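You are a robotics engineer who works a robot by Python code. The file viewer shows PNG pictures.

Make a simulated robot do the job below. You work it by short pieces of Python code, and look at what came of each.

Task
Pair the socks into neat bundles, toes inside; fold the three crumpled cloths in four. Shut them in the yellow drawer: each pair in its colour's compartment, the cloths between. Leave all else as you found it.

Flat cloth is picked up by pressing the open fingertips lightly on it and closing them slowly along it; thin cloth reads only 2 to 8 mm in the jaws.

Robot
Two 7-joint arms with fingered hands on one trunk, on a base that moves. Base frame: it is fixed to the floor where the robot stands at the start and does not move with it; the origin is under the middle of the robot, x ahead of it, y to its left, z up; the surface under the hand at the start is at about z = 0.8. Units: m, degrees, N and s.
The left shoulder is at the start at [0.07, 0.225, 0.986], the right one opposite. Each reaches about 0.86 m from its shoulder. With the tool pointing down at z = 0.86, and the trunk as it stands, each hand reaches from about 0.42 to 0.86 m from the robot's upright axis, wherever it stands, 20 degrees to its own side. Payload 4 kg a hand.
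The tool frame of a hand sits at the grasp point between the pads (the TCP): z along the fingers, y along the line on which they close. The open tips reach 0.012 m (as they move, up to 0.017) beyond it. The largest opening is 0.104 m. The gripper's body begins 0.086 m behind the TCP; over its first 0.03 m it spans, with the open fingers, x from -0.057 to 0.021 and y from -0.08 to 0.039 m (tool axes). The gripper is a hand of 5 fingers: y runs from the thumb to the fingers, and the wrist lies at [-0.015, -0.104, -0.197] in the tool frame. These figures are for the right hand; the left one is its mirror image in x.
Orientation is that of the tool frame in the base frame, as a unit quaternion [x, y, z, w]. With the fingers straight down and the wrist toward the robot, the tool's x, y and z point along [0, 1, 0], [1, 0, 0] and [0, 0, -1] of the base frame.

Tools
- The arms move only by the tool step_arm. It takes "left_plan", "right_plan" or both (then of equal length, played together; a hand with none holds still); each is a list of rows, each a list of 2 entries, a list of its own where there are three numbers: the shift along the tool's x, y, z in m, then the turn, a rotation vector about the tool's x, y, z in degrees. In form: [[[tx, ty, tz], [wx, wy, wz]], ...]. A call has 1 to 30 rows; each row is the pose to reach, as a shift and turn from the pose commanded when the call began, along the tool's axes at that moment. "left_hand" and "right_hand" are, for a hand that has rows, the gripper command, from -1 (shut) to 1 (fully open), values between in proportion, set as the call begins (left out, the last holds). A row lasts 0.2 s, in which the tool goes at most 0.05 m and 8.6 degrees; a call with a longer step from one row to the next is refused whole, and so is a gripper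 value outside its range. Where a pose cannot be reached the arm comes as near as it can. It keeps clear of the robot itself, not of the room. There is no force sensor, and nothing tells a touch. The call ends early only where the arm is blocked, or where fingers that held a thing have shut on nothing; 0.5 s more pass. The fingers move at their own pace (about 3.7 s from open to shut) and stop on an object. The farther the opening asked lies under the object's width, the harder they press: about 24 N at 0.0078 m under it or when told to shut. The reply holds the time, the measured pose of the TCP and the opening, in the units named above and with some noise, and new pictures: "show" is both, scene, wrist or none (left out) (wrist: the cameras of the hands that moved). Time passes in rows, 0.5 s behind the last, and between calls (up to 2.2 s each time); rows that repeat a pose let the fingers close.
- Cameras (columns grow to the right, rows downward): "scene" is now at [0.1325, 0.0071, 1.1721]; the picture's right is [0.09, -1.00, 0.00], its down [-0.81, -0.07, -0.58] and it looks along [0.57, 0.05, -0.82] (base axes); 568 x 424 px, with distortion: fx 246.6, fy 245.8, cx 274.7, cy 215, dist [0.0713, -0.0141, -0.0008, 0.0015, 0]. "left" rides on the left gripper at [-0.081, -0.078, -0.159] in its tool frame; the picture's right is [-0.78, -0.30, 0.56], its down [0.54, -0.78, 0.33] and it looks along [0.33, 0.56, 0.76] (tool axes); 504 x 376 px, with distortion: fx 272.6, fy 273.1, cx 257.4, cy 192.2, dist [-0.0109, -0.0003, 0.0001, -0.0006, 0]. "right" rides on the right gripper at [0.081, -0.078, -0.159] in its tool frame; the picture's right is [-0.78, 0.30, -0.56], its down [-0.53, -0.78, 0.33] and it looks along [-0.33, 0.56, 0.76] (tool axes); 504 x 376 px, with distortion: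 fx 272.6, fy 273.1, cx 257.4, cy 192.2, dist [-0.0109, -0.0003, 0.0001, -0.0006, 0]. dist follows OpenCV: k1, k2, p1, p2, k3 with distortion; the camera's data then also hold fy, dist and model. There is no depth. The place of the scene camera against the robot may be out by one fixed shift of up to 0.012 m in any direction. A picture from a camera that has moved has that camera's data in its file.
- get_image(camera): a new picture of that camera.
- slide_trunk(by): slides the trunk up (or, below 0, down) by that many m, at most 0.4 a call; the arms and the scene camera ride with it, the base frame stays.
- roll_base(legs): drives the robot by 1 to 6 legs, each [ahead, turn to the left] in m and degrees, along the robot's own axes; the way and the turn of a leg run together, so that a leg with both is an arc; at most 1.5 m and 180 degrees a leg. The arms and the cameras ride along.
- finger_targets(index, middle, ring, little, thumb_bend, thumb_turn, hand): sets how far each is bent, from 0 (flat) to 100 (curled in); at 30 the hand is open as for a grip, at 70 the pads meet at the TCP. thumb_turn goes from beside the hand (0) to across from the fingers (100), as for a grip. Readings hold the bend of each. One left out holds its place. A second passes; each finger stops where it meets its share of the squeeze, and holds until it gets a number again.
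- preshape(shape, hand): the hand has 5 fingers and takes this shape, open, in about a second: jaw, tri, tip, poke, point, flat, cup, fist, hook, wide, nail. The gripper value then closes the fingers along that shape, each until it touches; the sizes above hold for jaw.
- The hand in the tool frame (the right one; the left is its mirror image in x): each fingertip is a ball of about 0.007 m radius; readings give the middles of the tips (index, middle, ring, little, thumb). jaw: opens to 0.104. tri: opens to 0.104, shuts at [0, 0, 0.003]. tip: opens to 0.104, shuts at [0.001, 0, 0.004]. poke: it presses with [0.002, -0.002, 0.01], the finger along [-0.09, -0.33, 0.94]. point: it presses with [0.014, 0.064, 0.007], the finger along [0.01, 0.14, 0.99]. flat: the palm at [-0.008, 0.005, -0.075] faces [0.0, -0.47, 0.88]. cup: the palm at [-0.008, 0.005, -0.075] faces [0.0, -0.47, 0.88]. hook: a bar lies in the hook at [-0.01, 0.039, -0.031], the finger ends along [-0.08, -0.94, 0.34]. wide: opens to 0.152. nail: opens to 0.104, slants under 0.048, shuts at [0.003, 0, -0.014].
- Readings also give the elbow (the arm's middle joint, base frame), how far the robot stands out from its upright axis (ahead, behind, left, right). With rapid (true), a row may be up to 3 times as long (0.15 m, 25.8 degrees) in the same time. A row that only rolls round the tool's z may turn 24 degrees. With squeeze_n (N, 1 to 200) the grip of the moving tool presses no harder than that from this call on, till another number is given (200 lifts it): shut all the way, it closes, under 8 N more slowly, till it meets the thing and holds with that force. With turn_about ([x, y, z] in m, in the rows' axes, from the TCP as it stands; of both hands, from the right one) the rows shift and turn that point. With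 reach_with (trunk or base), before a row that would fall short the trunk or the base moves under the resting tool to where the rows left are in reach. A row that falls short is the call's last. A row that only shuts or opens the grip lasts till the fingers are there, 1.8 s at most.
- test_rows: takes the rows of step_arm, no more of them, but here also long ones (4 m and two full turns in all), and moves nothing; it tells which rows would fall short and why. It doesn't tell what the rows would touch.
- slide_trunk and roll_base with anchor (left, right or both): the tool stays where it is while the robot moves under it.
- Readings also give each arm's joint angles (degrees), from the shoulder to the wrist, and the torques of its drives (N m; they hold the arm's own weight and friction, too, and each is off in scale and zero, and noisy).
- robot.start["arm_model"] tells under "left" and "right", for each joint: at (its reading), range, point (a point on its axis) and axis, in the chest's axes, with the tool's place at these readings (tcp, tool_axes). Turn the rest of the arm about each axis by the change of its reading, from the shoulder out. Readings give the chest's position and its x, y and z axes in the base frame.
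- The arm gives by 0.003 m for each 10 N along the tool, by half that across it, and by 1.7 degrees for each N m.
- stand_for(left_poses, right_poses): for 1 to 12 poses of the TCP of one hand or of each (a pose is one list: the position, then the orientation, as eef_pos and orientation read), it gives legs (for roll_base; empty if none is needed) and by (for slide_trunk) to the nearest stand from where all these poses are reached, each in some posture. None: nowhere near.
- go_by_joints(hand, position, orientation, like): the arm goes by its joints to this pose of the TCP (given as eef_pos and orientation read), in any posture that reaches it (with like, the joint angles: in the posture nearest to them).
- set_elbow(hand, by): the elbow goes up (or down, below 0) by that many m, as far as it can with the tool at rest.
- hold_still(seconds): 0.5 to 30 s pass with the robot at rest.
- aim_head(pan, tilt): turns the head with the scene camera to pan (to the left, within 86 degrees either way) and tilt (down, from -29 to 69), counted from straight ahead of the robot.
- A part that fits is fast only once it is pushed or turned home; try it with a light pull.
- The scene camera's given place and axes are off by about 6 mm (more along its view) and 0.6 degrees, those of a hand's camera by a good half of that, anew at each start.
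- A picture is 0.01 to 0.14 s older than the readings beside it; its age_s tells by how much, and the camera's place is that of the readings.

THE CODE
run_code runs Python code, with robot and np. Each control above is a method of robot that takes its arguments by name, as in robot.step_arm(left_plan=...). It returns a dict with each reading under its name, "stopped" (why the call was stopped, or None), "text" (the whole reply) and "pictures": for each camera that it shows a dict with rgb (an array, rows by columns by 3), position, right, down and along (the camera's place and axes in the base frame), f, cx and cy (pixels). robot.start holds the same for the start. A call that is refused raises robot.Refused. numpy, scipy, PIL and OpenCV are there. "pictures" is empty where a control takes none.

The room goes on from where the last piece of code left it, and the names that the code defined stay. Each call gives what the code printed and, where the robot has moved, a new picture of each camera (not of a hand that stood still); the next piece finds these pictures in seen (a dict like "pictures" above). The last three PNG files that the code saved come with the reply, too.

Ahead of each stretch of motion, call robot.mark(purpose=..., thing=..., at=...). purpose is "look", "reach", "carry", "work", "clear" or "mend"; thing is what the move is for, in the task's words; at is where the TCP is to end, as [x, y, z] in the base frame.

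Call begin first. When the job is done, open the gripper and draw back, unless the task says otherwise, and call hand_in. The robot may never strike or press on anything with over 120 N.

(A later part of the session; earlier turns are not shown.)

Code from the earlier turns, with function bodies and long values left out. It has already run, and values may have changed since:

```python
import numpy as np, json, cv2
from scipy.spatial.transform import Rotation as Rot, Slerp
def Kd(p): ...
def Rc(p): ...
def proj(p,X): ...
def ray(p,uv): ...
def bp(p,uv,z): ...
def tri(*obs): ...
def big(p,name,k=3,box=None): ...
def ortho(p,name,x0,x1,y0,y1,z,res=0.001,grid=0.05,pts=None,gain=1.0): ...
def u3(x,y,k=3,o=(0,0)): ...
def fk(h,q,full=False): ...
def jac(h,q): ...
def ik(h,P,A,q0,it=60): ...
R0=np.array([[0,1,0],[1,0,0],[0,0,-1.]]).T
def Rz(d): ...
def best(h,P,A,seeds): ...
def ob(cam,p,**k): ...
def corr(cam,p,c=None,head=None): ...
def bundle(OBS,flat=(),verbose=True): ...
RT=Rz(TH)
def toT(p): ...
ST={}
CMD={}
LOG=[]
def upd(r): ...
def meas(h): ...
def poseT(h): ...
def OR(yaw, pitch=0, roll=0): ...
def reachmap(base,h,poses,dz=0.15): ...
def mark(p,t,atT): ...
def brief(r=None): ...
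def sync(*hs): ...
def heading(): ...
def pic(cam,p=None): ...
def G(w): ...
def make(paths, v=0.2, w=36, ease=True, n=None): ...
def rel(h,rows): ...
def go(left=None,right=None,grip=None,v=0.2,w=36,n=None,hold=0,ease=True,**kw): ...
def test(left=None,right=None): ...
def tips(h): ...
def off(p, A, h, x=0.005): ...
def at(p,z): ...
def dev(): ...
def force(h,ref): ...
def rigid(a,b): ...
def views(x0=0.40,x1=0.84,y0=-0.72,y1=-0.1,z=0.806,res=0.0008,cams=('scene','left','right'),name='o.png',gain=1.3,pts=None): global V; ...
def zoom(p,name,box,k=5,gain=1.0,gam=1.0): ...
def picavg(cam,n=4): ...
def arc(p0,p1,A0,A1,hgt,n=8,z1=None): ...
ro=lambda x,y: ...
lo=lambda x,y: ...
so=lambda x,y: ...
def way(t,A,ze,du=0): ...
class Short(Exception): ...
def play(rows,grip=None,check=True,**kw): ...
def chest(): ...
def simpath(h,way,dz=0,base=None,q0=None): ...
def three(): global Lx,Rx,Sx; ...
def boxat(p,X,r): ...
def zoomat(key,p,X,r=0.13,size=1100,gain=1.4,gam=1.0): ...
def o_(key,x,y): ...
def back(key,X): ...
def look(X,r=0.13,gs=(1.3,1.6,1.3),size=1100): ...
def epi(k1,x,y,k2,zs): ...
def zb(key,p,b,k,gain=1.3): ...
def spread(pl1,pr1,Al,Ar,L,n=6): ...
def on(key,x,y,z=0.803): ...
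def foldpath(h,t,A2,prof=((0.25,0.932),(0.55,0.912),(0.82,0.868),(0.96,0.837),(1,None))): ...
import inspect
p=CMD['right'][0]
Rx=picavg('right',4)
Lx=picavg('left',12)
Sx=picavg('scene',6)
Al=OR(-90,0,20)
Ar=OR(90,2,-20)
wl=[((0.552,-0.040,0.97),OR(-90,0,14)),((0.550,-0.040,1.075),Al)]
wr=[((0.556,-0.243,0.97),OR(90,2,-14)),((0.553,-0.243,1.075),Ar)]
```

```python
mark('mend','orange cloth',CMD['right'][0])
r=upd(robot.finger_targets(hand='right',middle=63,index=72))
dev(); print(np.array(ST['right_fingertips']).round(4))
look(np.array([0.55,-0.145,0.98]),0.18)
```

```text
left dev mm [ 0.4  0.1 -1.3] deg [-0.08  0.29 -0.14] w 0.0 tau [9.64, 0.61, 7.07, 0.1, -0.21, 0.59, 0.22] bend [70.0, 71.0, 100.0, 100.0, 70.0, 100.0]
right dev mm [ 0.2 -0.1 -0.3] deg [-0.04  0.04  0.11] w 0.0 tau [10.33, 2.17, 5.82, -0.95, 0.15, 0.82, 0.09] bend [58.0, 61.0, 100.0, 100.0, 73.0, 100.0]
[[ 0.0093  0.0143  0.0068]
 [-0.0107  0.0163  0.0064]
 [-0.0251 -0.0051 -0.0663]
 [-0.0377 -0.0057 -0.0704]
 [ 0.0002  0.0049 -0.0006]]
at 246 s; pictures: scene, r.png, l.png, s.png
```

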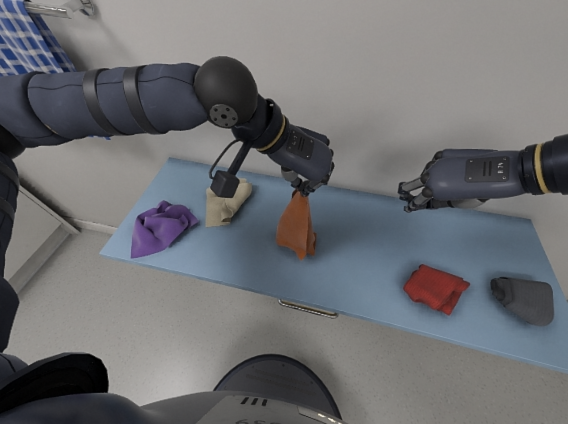

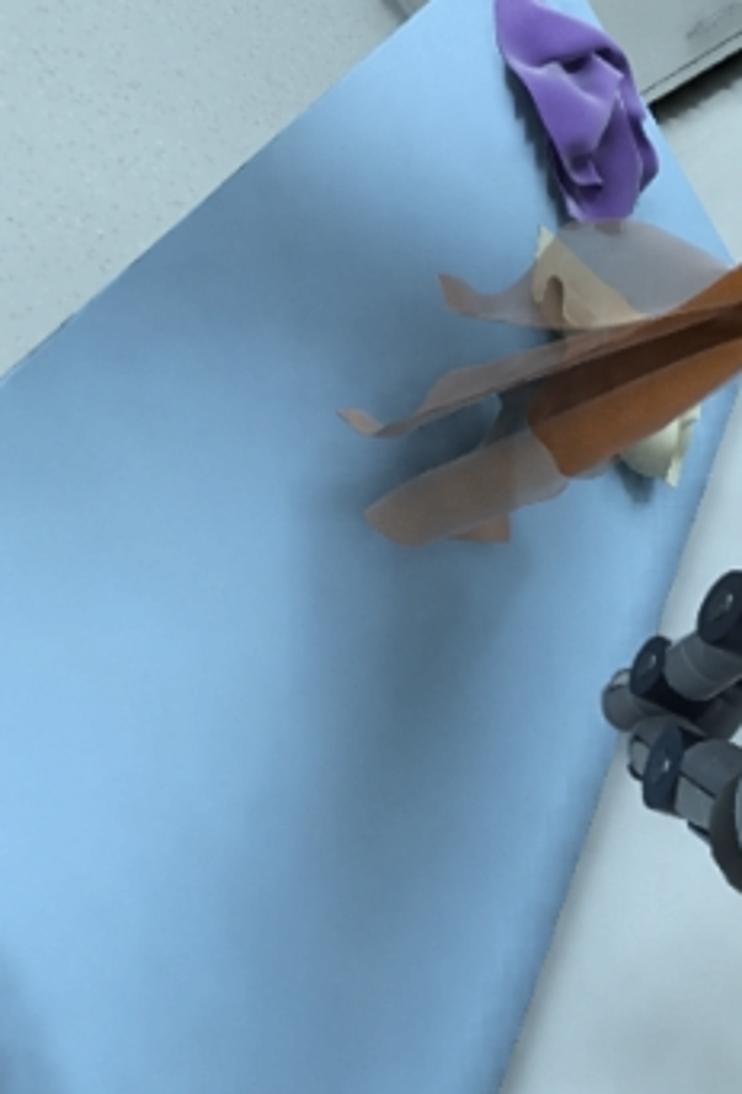

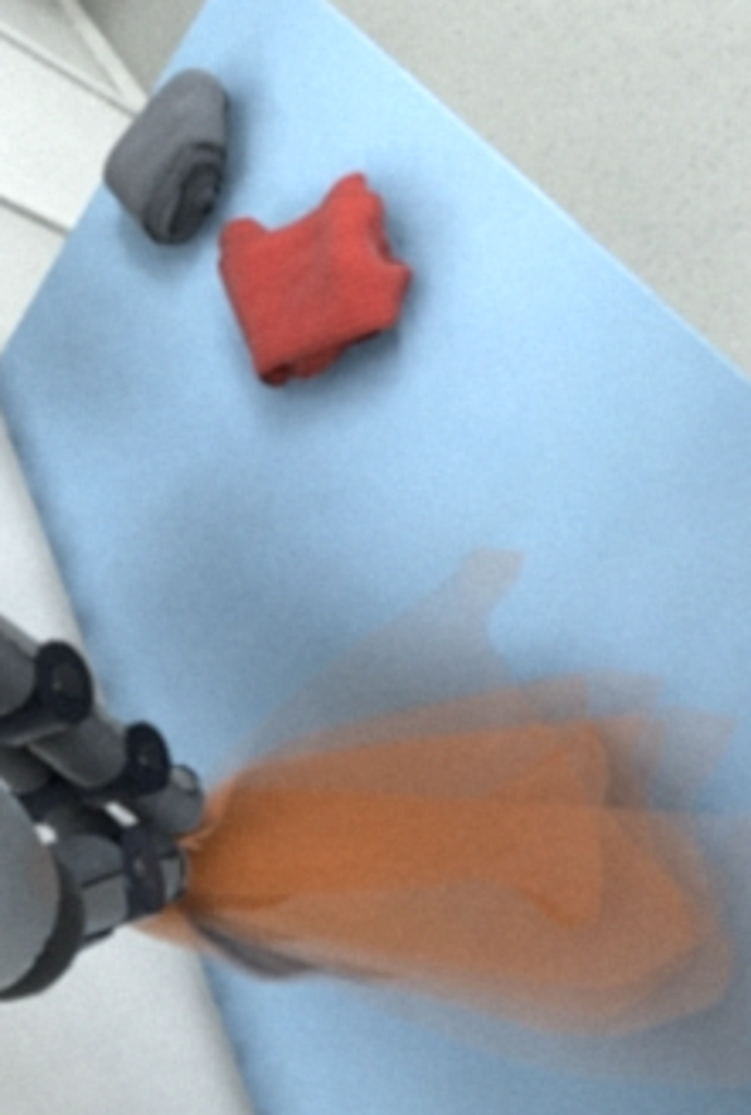

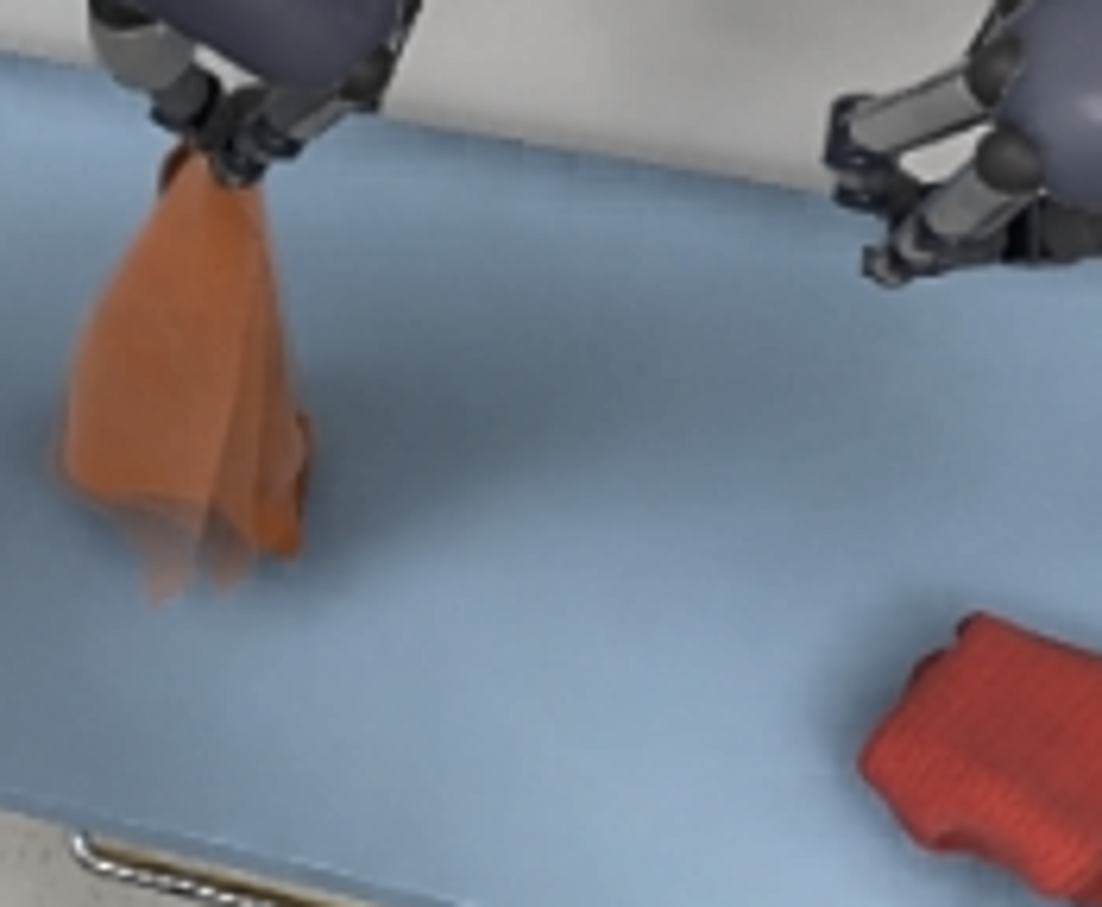

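```python
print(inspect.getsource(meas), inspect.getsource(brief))
def ypr_(A):
    M=A@R0.T; e=Rot.from_matrix(M).as_euler('ZYX',degrees=True); return np.array([e[0],-e[1],e[2]]).round()
last=None
for L in LOG[-34:]:
    try:
        s=''
        for h in('left','right'):
            p=RT.T@np.array(L[h+'_eef_pos']); A=RT.T@Rot.from_quat(L[h+'_orientation']).as_matrix()
            s+=f"{h[0]} {p.round(3)} {ypr_(A)} w{L[h+'_gripper_width']:.3f} | "
        print(round(L.get('time',0),1),s)
    except Exception as e: print('x',e, list(L)[:12])
```

```text
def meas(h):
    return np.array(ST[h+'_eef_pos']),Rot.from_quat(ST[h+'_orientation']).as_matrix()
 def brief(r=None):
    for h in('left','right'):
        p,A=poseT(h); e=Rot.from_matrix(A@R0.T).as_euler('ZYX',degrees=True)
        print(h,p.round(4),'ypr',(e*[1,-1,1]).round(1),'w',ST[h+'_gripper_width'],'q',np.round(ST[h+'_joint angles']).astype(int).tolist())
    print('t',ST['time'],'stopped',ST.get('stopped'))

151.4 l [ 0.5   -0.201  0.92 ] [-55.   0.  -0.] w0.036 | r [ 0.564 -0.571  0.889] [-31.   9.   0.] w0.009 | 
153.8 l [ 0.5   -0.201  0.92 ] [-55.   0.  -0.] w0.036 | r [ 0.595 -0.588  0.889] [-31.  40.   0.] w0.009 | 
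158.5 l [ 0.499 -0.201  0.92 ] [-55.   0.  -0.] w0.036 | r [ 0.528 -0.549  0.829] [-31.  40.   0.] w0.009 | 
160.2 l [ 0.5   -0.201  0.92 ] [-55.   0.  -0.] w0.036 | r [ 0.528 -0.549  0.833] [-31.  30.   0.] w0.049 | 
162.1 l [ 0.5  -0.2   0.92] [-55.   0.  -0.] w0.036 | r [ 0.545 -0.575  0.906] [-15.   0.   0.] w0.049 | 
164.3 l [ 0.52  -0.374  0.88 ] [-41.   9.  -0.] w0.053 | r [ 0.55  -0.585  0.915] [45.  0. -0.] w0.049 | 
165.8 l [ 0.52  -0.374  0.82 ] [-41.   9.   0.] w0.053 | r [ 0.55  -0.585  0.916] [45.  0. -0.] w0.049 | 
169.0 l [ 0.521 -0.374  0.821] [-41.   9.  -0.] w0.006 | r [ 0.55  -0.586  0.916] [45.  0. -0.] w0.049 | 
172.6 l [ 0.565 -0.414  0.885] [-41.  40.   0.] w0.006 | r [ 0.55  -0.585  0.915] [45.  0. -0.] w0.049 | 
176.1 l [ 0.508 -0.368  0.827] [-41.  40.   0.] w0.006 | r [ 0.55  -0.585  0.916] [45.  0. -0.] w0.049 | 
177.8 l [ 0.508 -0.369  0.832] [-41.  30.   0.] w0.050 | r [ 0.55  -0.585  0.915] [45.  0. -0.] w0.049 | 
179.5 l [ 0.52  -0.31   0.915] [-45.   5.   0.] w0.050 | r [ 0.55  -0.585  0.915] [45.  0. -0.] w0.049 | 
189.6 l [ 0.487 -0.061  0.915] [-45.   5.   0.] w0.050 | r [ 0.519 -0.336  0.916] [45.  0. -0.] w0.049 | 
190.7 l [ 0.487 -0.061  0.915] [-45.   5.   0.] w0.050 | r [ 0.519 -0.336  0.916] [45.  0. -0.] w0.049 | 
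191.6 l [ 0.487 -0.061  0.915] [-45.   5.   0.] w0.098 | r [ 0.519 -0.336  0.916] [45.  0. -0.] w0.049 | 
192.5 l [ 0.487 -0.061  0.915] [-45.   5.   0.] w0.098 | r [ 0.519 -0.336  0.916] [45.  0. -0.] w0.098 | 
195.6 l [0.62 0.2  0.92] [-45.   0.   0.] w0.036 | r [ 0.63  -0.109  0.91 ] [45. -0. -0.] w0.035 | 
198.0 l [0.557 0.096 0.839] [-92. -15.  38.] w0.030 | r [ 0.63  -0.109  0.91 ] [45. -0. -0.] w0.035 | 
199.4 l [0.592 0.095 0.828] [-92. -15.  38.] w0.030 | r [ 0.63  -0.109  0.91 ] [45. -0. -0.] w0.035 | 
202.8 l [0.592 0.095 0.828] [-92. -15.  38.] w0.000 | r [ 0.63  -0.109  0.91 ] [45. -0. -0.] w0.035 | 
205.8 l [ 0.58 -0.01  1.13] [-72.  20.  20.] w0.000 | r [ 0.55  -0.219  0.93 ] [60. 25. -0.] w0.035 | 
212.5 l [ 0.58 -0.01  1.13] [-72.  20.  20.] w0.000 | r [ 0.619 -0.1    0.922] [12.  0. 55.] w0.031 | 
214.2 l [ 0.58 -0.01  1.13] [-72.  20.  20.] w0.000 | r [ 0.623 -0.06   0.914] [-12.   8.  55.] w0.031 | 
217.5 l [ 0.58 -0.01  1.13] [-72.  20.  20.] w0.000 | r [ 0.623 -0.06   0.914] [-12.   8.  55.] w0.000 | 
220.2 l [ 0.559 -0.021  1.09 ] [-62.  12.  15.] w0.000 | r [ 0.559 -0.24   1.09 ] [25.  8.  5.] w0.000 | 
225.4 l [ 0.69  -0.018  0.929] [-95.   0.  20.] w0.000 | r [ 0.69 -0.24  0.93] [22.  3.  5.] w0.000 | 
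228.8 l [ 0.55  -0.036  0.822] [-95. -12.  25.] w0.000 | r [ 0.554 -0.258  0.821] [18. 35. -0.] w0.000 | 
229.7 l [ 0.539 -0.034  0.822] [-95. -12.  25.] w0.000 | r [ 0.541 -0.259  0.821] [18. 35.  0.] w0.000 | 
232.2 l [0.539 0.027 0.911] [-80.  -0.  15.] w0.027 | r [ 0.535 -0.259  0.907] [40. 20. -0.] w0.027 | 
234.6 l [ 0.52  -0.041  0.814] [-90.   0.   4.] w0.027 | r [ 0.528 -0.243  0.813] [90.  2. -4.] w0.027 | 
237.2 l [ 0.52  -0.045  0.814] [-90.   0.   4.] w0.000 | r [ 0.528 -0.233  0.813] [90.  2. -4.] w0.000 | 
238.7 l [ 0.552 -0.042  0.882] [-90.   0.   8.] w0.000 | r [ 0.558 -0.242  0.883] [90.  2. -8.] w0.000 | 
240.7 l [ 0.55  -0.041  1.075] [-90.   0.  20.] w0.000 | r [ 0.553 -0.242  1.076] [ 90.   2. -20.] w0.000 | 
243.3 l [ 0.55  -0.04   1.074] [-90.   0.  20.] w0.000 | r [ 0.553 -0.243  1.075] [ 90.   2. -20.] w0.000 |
at 246 s; pictures: none, as the robot has not moved
```

```python
mark('mend','orange cloth',(0.55,-0.22,0.94))
go(left=[((0.57,-0.015,1.13),OR(-80,12,20))],right=[((0.55,-0.22,0.94),OR(58,22,0))],grip={'right':0.032},v=0.14)
brief(); print(np.array(ST['right_fingertips']).round(4))
for i in range(3): pic('scene')
look(np.array([0.57,-0.015,0.95]),0.18)
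```

```text
left [ 0.5702 -0.0153  1.129 ] ypr [-80.   11.7  20.3] w 0.0 q [87, 51, -74, 124, 83, -51, -10]
right [ 0.5505 -0.2203  0.9395] ypr [58.1 22.2 -0. ] w 0.0326 q [47, 71, -72, 123, 77, -20, -12]
t 248.1 stopped None
[[ 0.0077  0.0235  0.0039]
 [-0.0096  0.023   0.0041]
 [-0.0255 -0.0071 -0.0555]
 [-0.0362 -0.0084 -0.0616]
 [-0.0003 -0.0238  0.0027]]
at 249 s; pictures: scene, right, left, r.png, l.png, s.png
```

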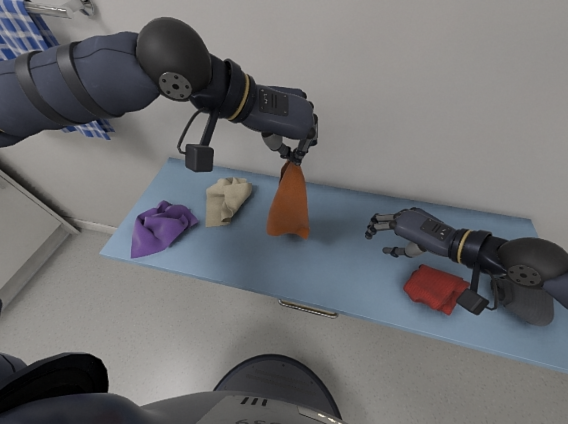

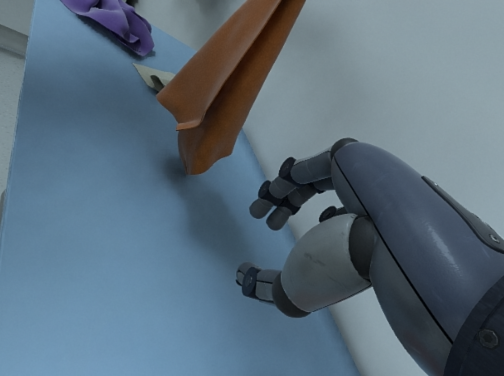

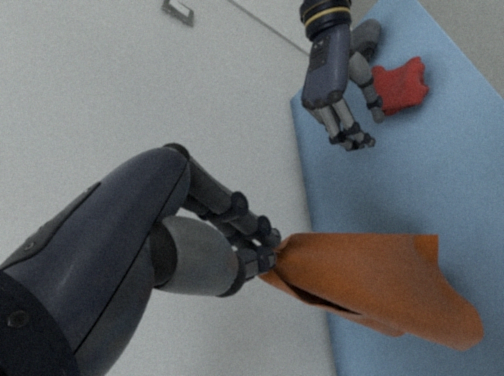

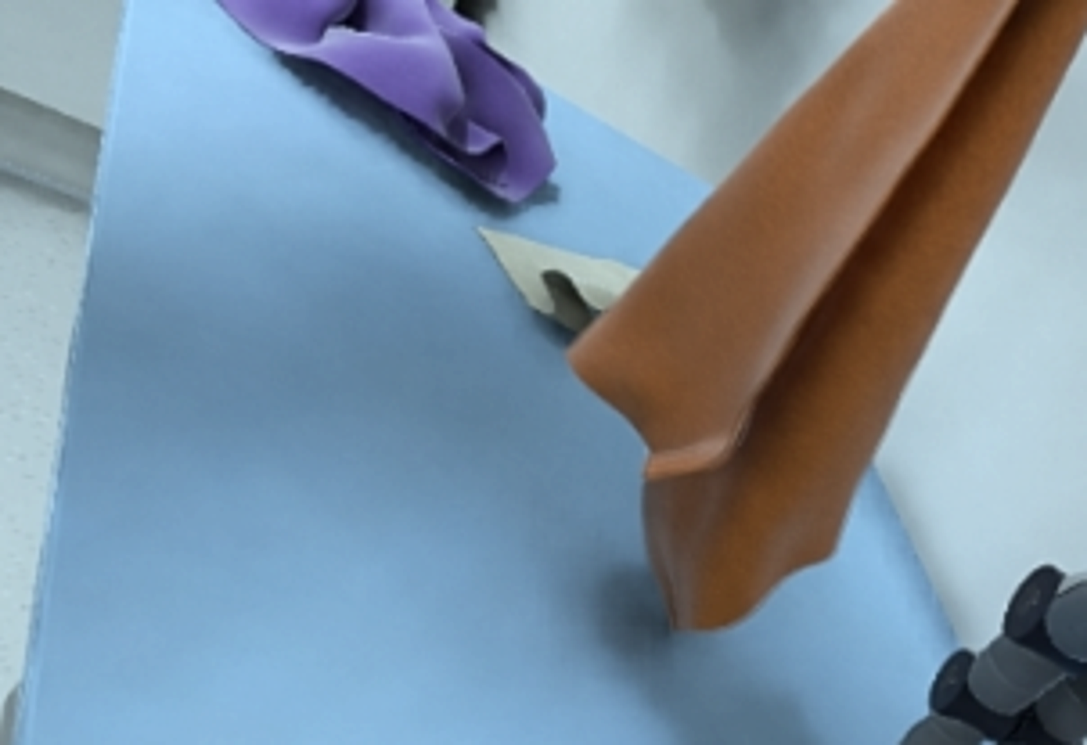

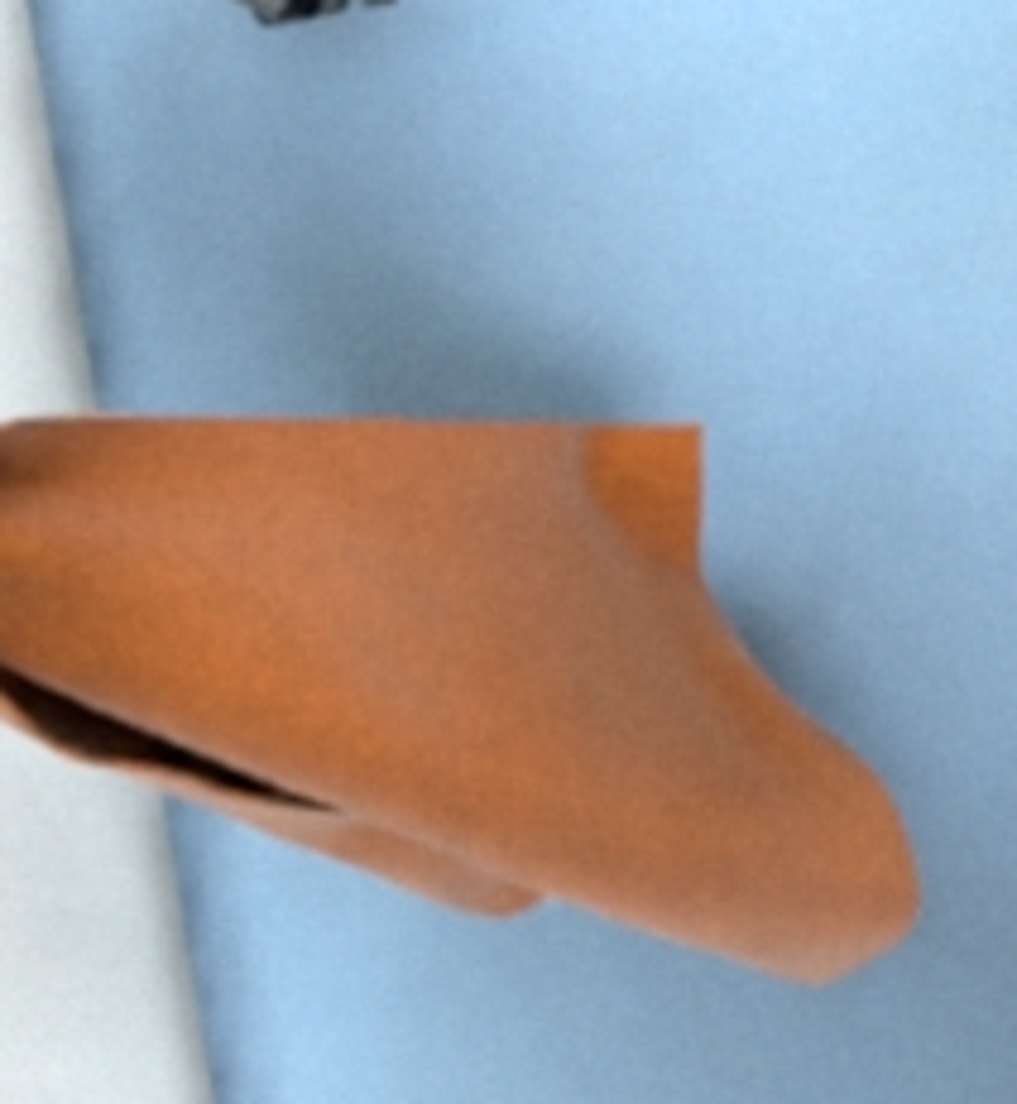

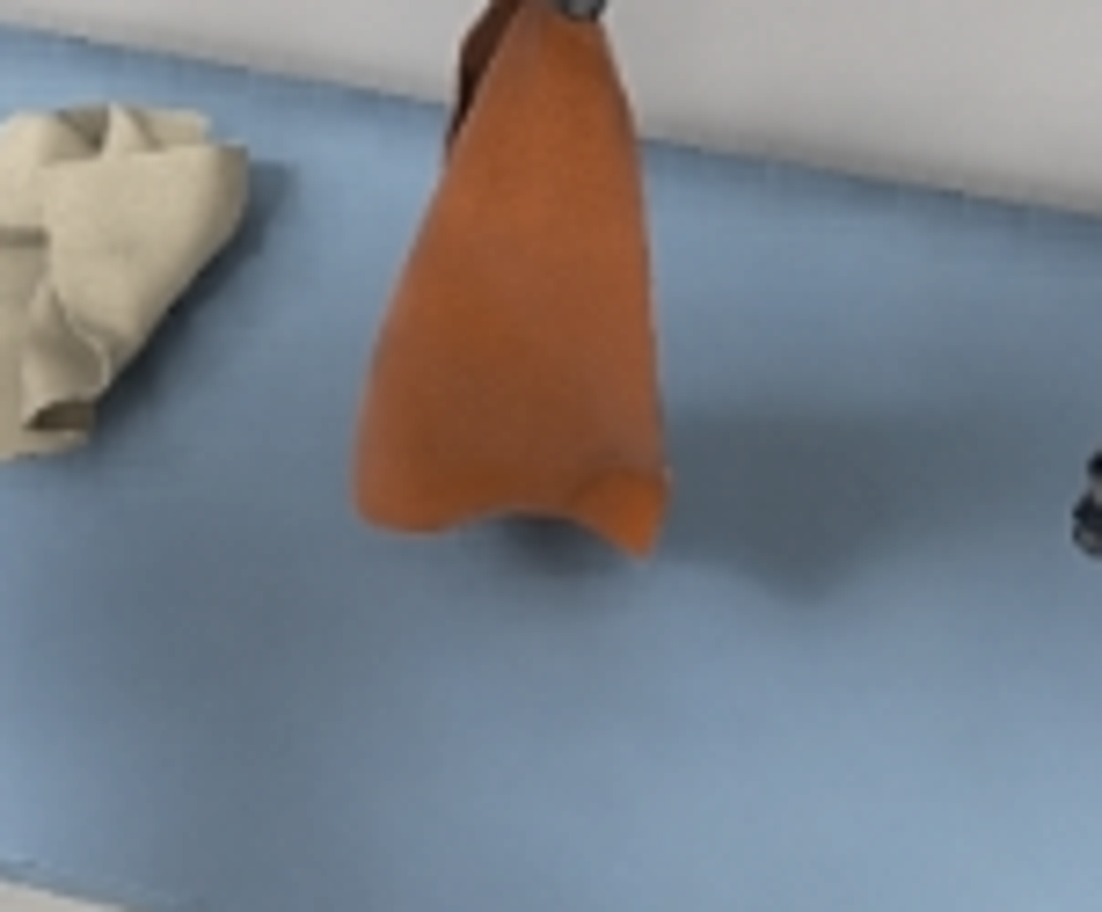

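```python
print('tip',tri(o_('l',702,428),o_('s',645,558),o_('r',647,472)))
print('bend',tri(o_('l',585,428),o_('s',668,478),o_('r',725,463)))
print('lower edge',tri(o_('l',700,570),o_('s',570,517),o_('r',650,452)))
epi('r',765,380,'ls',[0.92,0.93,0.94,0.95,0.96])
epi('r',900,185,'ls',[0.98,1.0,1.02])
epi('r',570,355,'ls',[0.86,0.87,0.88,0.89])
epi('r',835,555,'ls',[0.85,0.86,0.87,0.88,0.89])
zoomat('a',Rx,np.array([0.55,-0.03,0.91]),0.06,900,1.6)
```

```text
tip (array([ 0.545, -0.063,  0.899]), [0.002, 0.0012, 0.0031])
bend (array([ 0.5645, -0.0662,  0.9147]), [0.0026, 0.0023, 0.0011])
lower edge (array([ 0.5609, -0.0351,  0.8878]), [0.0006, 0.0006, 0.0012])
[ 0.592 -0.019  0.92 ] [('l', [523.0, 657.0]), ('s', [548.0, 382.0])]
[ 0.579 -0.038  0.93 ] [('l', [523.0, 553.0]), ('s', [600.0, 407.0])]
[ 0.566 -0.058  0.94 ] [('l', [522.0, 446.0]), ('s', [656.0, 434.0])]
[ 0.552 -0.078  0.95 ] [('l', [521.0, 337.0]), ('s', [715.0, 463.0])]
[ 0.539 -0.097  0.96 ] [('l', [520.0, 226.0]), ('s', [779.0, 495.0])]
[0.64  0.055 0.98 ] [('l', [265.0, 1039.0]), ('s', [372.0, 125.0])]
[ 0.581 -0.034  1.   ] [('l', [329.0, 523.0]), ('s', [607.0, 270.0])]
[ 0.521 -0.122  1.02 ] [('l', [390.0, 2.0]), ('s', [903.0, 452.0])]
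[0.563 0.052 0.86 ] [('l', [911.0, 987.0]), ('s', [333.0, 501.0])]
[0.555 0.035 0.87 ] [('l', [892.0, 892.0]), ('s', [373.0, 514.0])]
[0.548 0.017 0.88 ] [('l', [873.0, 796.0]), ('s', [415.0, 528.0])]
[0.54 0.   0.89] [('l', [854.0, 700.0]), ('s', [459.0, 542.0])]
[ 0.682 -0.007  0.85 ] [('l', [402.0, 802.0]), ('s', [551.0, 300.0])]
[ 0.669 -0.02   0.86 ] [('l', [406.0, 743.0]), ('s', [580.0, 316.0])]
[ 0.656 -0.034  0.87 ] [('l', [410.0, 682.0]), ('s', [610.0, 334.0])]
[ 0.643 -0.047  0.88 ] [('l', [414.0, 619.0]), ('s', [643.0, 352.0])]
[ 0.629 -0.061  0.89 ] [('l', [418.0, 553.0]), ('s', [677.0, 371.0])]
at 249 s; pictures: a.png
```

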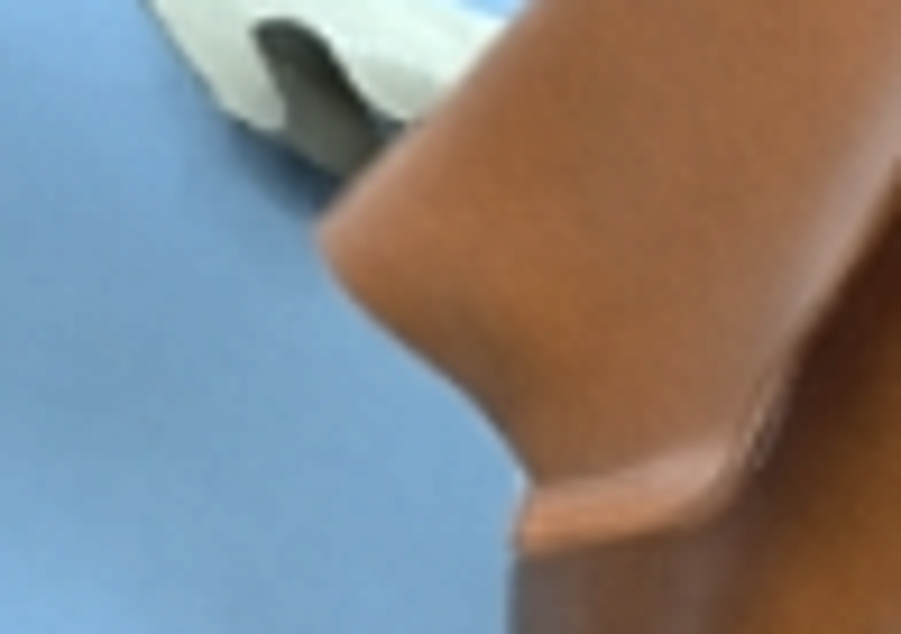

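```python
P=np.array([0.557,-0.055,0.907]); A=OR(0,3,55)
mark('mend','orange cloth',P)
go(right=[(P+[-0.002,-0.05,0.006],OR(4,3,53)),(P,A)],grip={'right':0.037},v=0.12,w=38)
brief()
three(); zoomat('r',Rx,P,0.06,900,1.6); zoomat('l',Lx,P,0.07,900,1.7); zoomat('s',Sx,P,0.08,900,1.5)
```

```text
left [ 0.5702 -0.0153  1.1289] ypr [-80.1  11.7  20.2] w 0.0 q [87, 51, -74, 124, 83, -51, -10]
right [ 0.5573 -0.0548  0.9072] ypr [ 0.1  3.2 55.1] w 0.0381 q [12, 31, -43, 117, 23, -37, 73]
t 252.4 stopped None
at 252 s; pictures: scene, right, r.png, l.png, s.png
```

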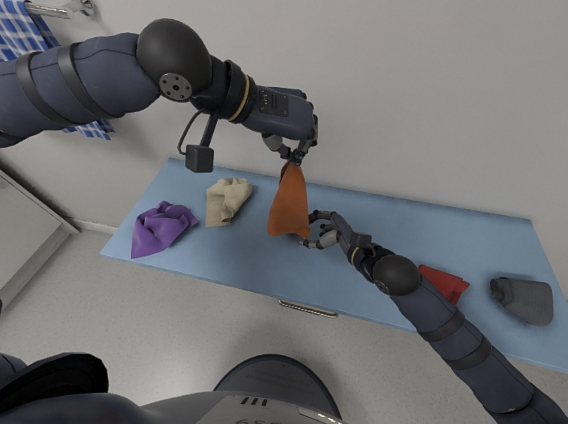

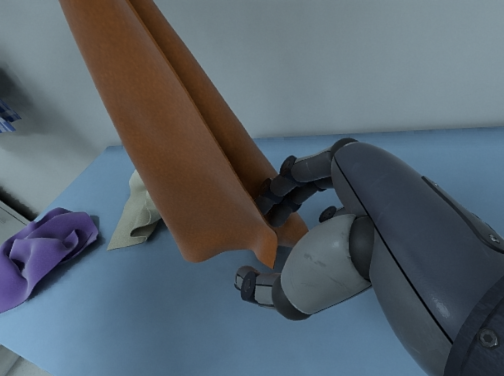

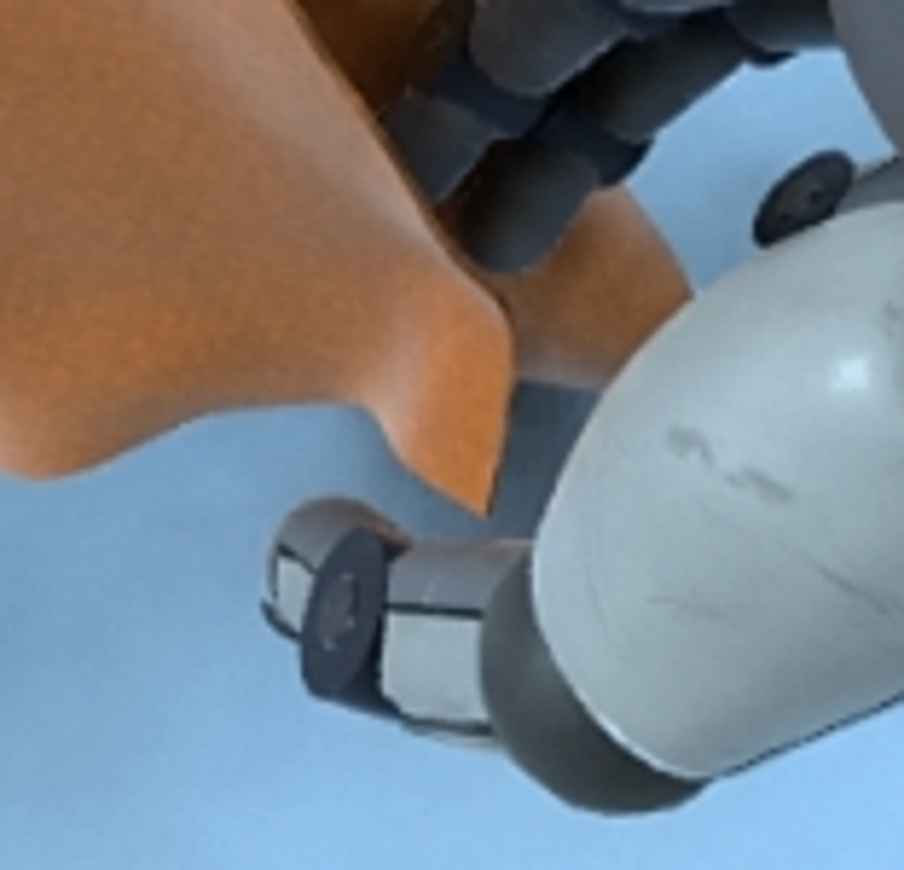

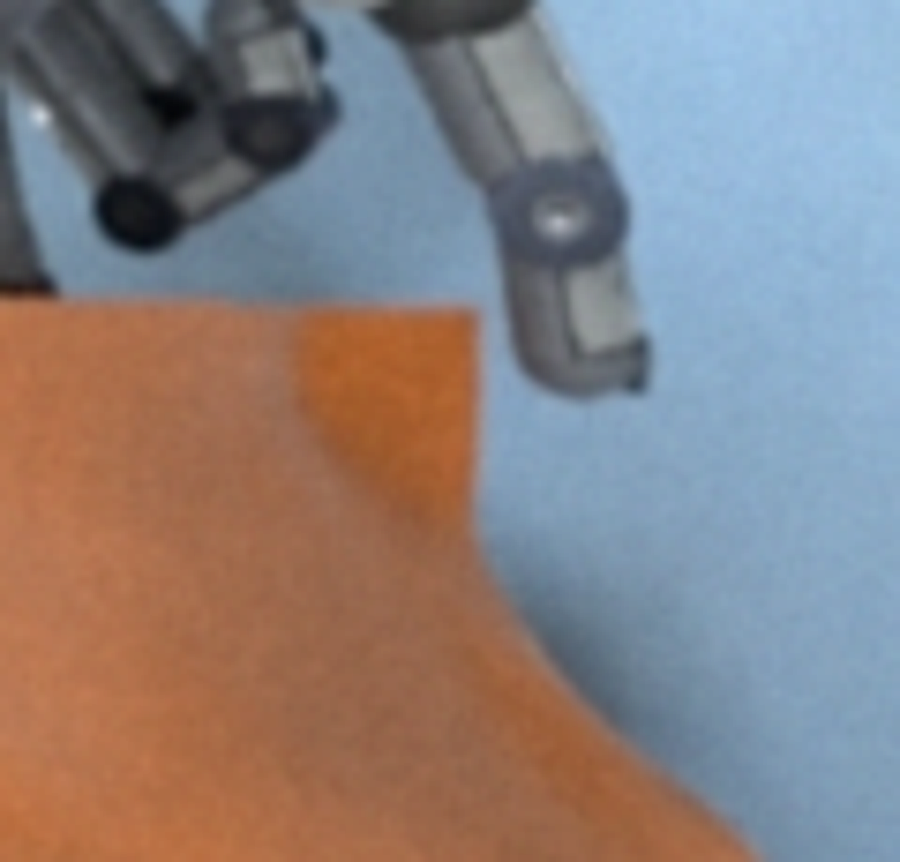

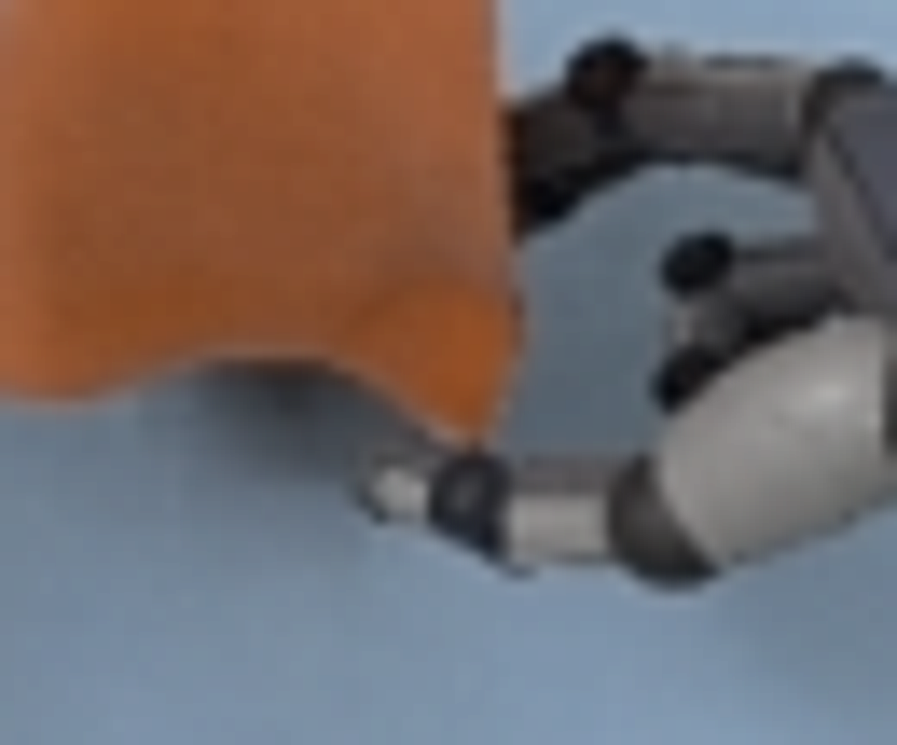

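```python
P,A=CMD['right']
rows={'right':[(P+np.array([0.001,0,0])*min(k,5),A) for k in range(1,9)]}
play(rows,{'right':0},squeeze_n=8)
Al=OR(-88,0,20); Ar=OR(22,8,5)
wl,wr=spread((0.555,-0.03,1.085),(0.555,-0.245,1.085),Al,Ar,0.212)
test(left=wl,right=wr)
mark('mend','orange cloth',wr[-1][0])
go(left=wl,right=wr,v=0.17)
brief()
for i in range(3): pic('scene')
look(np.array([0.555,-0.14,0.98]),0.18)
```

```text
every row is in reach
left fingertips at the last pose, as now bent (base frame): [[0.539, 0.102, 1.078], [0.557, 0.107, 1.084], [0.546, 0.11, 1.155], [0.555, 0.114, 1.164], [0.545, 0.113, 1.081]]
right fingertips at the last pose, as now bent (base frame): [[0.594, -0.096, 1.082], [0.604, -0.108, 1.08], [0.604, -0.137, 1.147], [0.611, -0.147, 1.151], [0.59, -0.108, 1.08]]
left [ 0.5547 -0.0313  1.0843] ypr [-87.9   0.2  20.2] w 0.0 q [87, 44, -79, 122, 82, -58, -15]
right [ 0.5543 -0.2443  1.085 ] ypr [22.   8.1  4.6] w 0.0 q [52, 61, -40, 137, 60, -78, 45]
t 258.8 stopped None
at 260 s; pictures: scene, right, left, r.png, l.png, s.png
```

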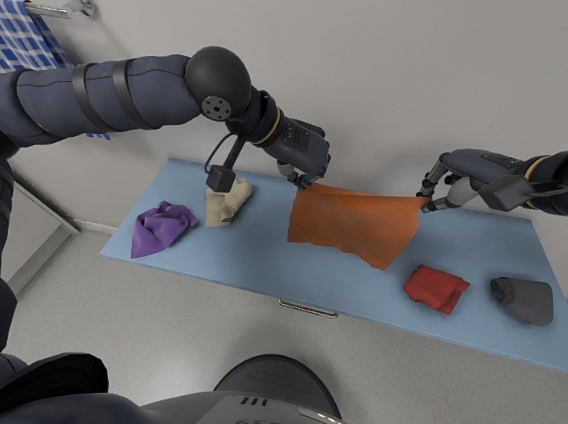

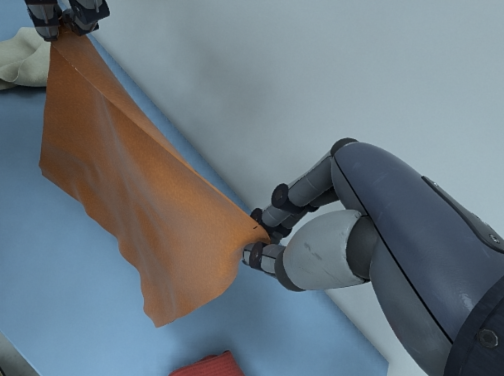

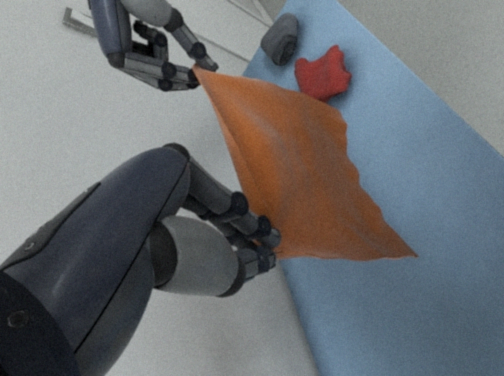

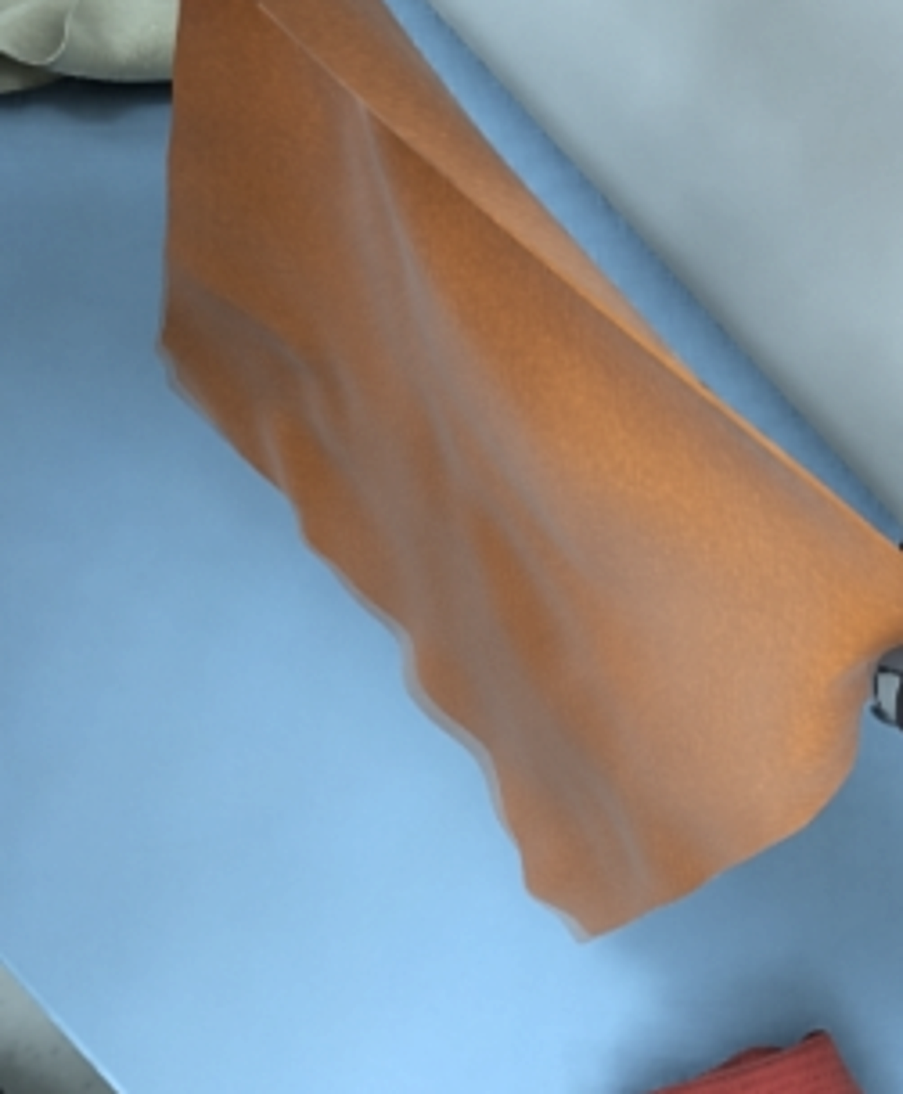

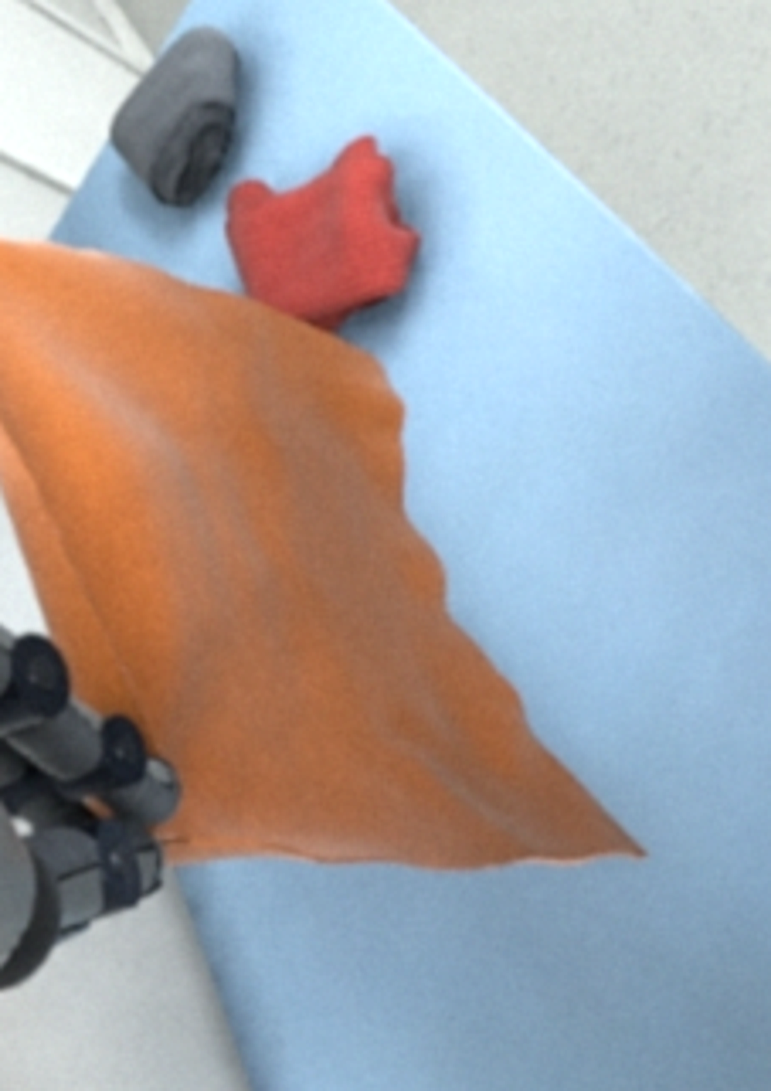

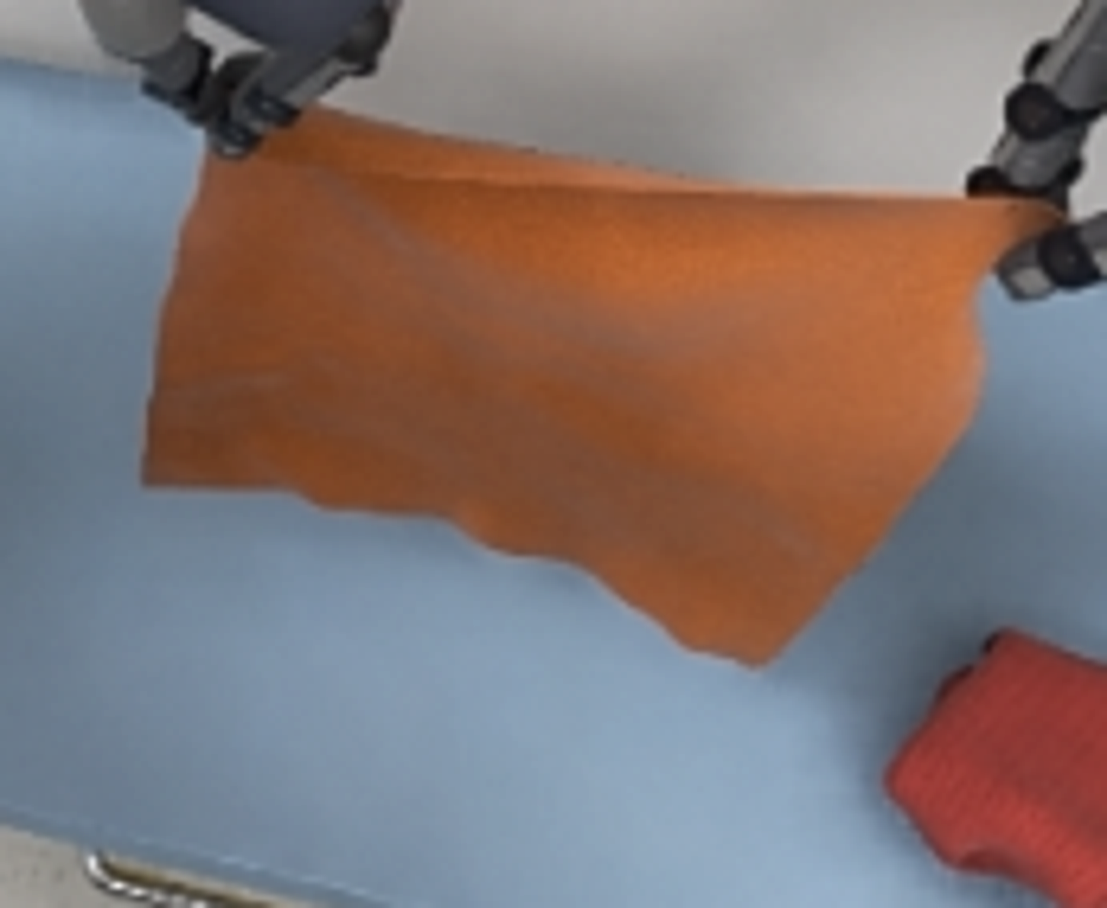

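```python
p=CMD['left'][0]
Rx=picavg('right',4); Lx=picavg('left',10); Sx=picavg('scene',5)
zoomat('r',Rx,p+[0,-0.03,-0.02],0.06,900,1.7); zoomat('l',Lx,p+[0,-0.03,-0.01],0.07,900,1.7); zoomat('s',Sx,p+[0,-0.03,-0.01],0.06,900,1.7)
```

```text
at 260 s; pictures: r.png, l.png, s.png
```

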